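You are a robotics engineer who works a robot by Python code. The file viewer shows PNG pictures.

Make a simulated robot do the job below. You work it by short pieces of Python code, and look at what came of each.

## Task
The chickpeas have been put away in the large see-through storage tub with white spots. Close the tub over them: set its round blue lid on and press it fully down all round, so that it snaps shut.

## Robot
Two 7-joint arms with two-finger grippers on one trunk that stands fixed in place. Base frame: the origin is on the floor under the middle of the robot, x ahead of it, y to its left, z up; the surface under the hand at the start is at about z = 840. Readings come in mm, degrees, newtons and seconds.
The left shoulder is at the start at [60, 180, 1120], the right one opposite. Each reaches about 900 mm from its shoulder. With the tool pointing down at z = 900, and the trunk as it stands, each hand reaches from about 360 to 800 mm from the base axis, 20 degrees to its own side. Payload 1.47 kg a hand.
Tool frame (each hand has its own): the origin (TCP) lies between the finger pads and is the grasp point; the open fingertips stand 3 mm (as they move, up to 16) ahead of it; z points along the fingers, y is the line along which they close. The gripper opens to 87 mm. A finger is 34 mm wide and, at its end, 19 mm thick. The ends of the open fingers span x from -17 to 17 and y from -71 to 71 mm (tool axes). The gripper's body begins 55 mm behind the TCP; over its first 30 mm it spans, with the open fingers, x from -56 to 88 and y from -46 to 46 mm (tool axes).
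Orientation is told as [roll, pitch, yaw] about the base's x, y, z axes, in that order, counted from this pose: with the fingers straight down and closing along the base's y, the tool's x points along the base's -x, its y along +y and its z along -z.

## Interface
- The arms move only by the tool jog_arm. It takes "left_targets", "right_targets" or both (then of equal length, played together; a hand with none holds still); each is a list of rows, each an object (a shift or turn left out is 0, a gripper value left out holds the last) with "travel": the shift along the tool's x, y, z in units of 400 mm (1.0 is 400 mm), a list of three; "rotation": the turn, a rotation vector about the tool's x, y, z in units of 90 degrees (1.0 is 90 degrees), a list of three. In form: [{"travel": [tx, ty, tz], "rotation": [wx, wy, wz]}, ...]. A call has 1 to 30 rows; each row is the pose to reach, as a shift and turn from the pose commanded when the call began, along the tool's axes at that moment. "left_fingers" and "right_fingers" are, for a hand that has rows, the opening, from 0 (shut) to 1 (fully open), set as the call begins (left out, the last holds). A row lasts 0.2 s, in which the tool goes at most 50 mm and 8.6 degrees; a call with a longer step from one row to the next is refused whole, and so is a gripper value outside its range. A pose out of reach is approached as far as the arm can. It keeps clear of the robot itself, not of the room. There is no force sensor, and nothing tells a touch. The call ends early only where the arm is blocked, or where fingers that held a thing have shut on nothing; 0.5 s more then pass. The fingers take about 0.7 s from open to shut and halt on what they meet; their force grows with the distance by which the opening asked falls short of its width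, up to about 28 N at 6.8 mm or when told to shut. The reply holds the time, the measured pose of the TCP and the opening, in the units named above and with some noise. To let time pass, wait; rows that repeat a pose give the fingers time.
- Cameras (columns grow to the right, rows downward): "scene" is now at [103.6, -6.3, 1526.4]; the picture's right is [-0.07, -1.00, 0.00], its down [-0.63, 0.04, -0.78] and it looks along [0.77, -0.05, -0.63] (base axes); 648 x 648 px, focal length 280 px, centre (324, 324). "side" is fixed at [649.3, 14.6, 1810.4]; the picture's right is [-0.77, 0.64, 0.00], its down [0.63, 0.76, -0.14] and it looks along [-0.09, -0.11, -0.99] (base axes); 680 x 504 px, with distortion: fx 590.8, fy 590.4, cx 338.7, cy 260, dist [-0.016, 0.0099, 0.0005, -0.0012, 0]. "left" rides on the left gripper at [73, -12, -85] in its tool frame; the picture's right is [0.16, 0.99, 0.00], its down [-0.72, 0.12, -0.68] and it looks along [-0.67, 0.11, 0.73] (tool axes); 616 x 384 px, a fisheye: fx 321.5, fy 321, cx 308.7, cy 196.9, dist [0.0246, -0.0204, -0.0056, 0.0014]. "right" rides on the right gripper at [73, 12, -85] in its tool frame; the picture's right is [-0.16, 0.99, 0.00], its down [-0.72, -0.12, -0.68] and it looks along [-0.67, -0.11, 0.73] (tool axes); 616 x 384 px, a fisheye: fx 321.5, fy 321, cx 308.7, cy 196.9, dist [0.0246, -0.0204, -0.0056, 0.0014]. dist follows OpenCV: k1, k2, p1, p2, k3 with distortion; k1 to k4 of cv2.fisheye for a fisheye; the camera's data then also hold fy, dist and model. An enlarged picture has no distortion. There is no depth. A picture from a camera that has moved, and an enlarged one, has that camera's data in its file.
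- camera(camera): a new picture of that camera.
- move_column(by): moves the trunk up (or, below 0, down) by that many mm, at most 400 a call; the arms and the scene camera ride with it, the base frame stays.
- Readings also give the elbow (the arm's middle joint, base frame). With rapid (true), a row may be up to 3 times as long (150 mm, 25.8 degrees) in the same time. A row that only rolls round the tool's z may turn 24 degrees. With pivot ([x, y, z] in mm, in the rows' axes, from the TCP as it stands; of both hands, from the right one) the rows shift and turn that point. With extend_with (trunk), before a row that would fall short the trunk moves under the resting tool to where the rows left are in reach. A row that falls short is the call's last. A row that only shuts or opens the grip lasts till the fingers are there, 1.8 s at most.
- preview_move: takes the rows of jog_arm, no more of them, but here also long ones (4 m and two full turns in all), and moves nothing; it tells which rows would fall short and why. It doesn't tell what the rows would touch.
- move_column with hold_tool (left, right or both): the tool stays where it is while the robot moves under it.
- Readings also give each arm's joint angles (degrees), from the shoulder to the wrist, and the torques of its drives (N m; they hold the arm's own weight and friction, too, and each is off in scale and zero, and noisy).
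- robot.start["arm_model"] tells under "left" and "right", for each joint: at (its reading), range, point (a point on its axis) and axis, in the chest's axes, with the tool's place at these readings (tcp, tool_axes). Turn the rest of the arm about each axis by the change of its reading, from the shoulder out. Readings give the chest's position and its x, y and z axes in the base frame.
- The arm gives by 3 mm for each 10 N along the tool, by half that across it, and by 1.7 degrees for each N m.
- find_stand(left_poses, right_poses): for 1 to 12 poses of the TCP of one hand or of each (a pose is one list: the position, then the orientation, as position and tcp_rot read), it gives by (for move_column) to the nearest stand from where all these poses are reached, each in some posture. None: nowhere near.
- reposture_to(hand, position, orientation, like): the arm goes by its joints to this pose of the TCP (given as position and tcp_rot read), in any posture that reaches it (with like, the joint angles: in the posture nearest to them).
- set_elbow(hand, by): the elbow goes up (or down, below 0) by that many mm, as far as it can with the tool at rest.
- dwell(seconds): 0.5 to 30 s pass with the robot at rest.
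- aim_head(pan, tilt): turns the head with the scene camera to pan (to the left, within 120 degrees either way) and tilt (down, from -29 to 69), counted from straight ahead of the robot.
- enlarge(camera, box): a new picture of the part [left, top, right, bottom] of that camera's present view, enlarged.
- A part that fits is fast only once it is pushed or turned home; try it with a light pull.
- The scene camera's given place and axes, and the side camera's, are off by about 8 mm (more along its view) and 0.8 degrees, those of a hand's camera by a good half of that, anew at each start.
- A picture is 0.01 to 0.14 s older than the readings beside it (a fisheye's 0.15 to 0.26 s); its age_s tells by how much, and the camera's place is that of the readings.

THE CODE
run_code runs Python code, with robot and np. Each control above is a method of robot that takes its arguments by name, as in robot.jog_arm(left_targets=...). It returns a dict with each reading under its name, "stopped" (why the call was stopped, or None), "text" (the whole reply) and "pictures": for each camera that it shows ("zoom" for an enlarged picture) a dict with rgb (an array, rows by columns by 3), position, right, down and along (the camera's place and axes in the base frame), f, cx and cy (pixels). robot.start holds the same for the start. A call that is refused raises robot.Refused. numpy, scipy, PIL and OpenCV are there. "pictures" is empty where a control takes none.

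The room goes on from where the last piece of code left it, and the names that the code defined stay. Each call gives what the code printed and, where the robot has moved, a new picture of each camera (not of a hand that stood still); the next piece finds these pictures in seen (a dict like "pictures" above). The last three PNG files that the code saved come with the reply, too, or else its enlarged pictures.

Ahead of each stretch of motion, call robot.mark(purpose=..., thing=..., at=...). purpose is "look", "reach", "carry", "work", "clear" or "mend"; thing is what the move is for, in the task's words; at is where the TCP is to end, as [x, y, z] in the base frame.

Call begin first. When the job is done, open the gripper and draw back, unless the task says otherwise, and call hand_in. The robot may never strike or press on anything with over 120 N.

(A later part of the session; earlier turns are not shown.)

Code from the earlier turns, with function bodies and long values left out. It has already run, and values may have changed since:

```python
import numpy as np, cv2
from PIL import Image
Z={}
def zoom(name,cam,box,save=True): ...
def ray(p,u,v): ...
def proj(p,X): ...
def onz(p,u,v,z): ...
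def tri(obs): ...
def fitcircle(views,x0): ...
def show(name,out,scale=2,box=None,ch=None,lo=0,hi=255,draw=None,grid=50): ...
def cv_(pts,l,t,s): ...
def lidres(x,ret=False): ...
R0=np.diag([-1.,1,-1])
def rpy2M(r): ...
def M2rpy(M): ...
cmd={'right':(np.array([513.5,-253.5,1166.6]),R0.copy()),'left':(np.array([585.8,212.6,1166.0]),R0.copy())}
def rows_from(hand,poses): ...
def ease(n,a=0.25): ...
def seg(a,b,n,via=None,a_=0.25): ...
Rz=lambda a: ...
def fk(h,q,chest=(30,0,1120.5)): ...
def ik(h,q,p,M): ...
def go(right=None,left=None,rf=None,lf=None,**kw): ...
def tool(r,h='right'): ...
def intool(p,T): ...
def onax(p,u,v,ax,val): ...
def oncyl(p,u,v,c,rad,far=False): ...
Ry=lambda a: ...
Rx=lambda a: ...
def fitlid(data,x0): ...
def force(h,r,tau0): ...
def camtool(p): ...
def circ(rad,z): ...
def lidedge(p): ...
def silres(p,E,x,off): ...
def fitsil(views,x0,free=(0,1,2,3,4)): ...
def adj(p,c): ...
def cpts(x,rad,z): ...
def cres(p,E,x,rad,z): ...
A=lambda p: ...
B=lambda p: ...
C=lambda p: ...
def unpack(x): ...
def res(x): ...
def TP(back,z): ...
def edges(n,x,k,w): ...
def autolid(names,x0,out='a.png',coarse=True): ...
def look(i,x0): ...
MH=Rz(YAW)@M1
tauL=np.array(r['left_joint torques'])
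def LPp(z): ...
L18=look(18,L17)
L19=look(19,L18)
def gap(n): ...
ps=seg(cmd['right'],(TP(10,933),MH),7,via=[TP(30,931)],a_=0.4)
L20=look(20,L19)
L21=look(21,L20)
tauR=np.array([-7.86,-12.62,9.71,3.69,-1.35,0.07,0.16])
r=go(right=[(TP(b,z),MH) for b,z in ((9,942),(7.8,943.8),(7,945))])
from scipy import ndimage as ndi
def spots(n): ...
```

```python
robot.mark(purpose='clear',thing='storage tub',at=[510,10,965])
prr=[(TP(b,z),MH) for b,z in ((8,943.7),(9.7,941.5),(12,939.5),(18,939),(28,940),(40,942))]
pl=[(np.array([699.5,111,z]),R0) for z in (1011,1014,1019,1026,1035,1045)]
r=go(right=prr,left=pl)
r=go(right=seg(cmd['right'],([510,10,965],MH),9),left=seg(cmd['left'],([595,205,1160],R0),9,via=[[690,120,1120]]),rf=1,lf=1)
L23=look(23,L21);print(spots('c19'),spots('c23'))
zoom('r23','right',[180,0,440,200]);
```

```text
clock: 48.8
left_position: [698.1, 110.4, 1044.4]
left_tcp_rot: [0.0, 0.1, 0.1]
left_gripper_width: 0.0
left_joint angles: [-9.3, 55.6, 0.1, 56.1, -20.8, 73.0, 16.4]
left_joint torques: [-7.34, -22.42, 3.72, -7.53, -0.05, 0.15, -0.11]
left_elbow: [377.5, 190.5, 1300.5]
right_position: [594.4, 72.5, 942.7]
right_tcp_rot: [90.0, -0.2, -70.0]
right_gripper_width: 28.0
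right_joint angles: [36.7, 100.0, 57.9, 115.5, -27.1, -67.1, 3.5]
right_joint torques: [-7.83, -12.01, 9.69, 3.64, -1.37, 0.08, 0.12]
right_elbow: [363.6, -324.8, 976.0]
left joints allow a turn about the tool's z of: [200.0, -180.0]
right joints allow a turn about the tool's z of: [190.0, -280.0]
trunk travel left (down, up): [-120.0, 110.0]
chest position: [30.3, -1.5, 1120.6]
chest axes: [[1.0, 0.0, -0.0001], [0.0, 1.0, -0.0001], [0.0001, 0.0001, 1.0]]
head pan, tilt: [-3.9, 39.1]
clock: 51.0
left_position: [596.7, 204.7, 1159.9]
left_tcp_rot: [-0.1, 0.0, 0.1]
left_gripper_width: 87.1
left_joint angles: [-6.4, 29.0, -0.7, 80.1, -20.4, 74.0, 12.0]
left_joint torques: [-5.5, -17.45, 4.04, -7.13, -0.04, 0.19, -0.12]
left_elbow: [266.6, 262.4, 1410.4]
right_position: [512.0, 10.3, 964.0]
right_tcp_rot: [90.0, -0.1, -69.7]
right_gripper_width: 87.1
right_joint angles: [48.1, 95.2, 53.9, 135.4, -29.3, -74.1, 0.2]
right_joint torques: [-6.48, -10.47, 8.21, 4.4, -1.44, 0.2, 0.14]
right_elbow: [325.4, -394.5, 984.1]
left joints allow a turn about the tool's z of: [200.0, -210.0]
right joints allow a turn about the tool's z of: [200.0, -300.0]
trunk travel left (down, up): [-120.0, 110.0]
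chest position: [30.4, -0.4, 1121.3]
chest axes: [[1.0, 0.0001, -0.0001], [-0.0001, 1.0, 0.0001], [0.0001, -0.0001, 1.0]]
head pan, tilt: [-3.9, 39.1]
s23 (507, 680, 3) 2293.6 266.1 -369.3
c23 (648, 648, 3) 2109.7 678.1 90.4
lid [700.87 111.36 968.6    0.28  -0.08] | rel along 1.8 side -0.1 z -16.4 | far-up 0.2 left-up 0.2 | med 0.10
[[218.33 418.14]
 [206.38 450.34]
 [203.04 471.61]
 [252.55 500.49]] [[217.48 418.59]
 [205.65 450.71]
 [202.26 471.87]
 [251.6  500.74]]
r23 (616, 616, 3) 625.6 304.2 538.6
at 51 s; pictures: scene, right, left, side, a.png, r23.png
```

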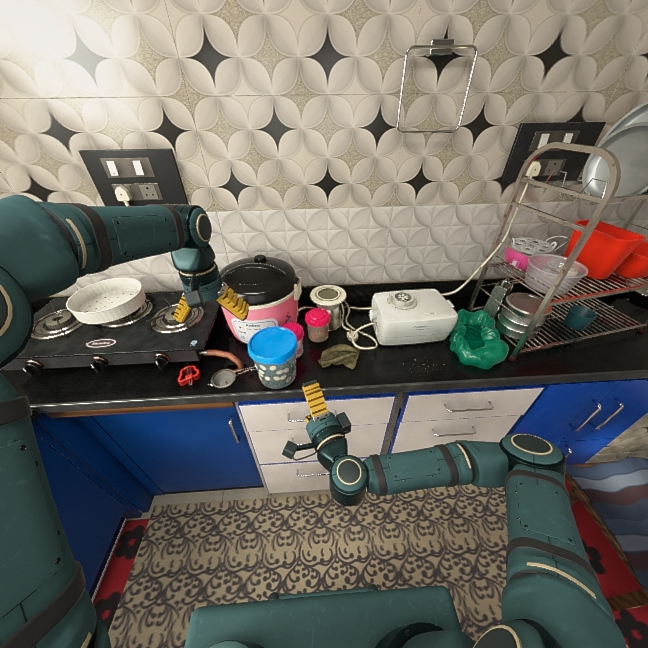

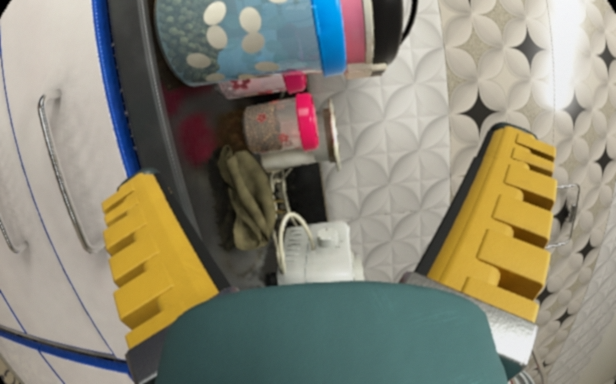

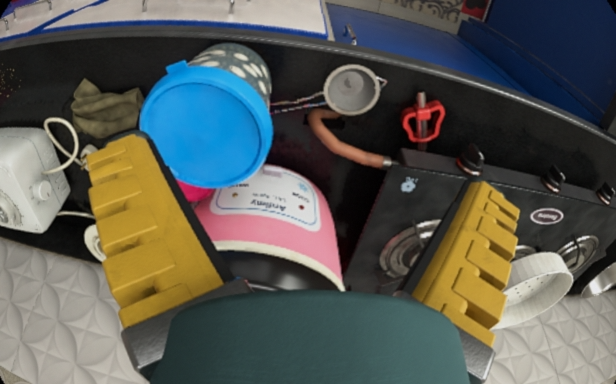

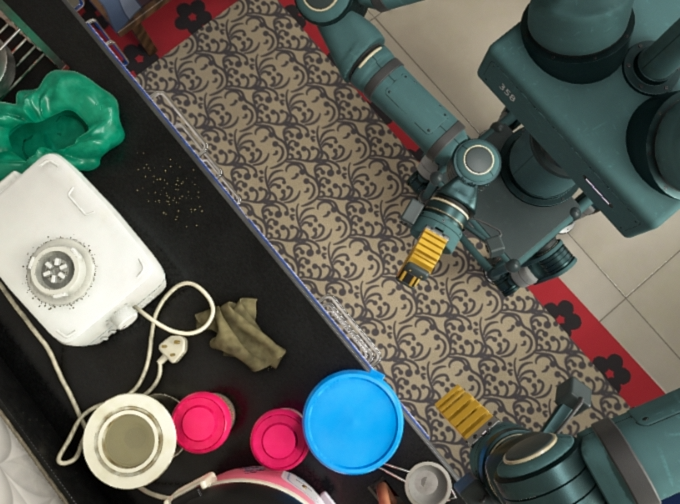

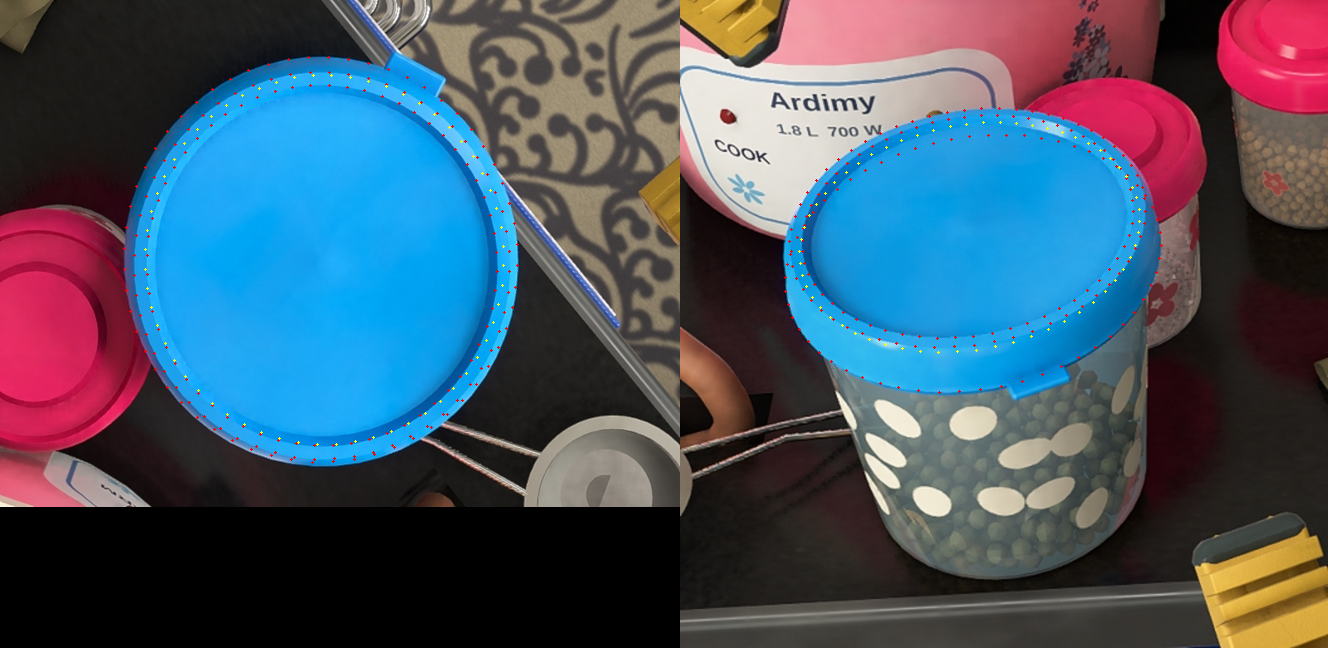

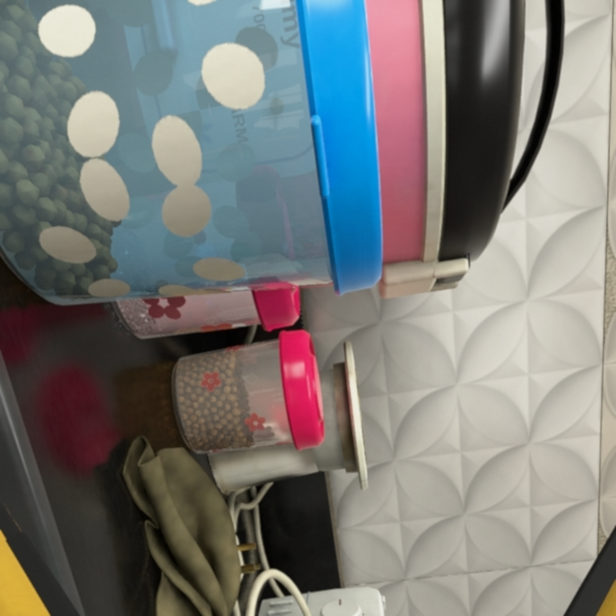

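Request:
hand_in()

```text
Handed in.
```

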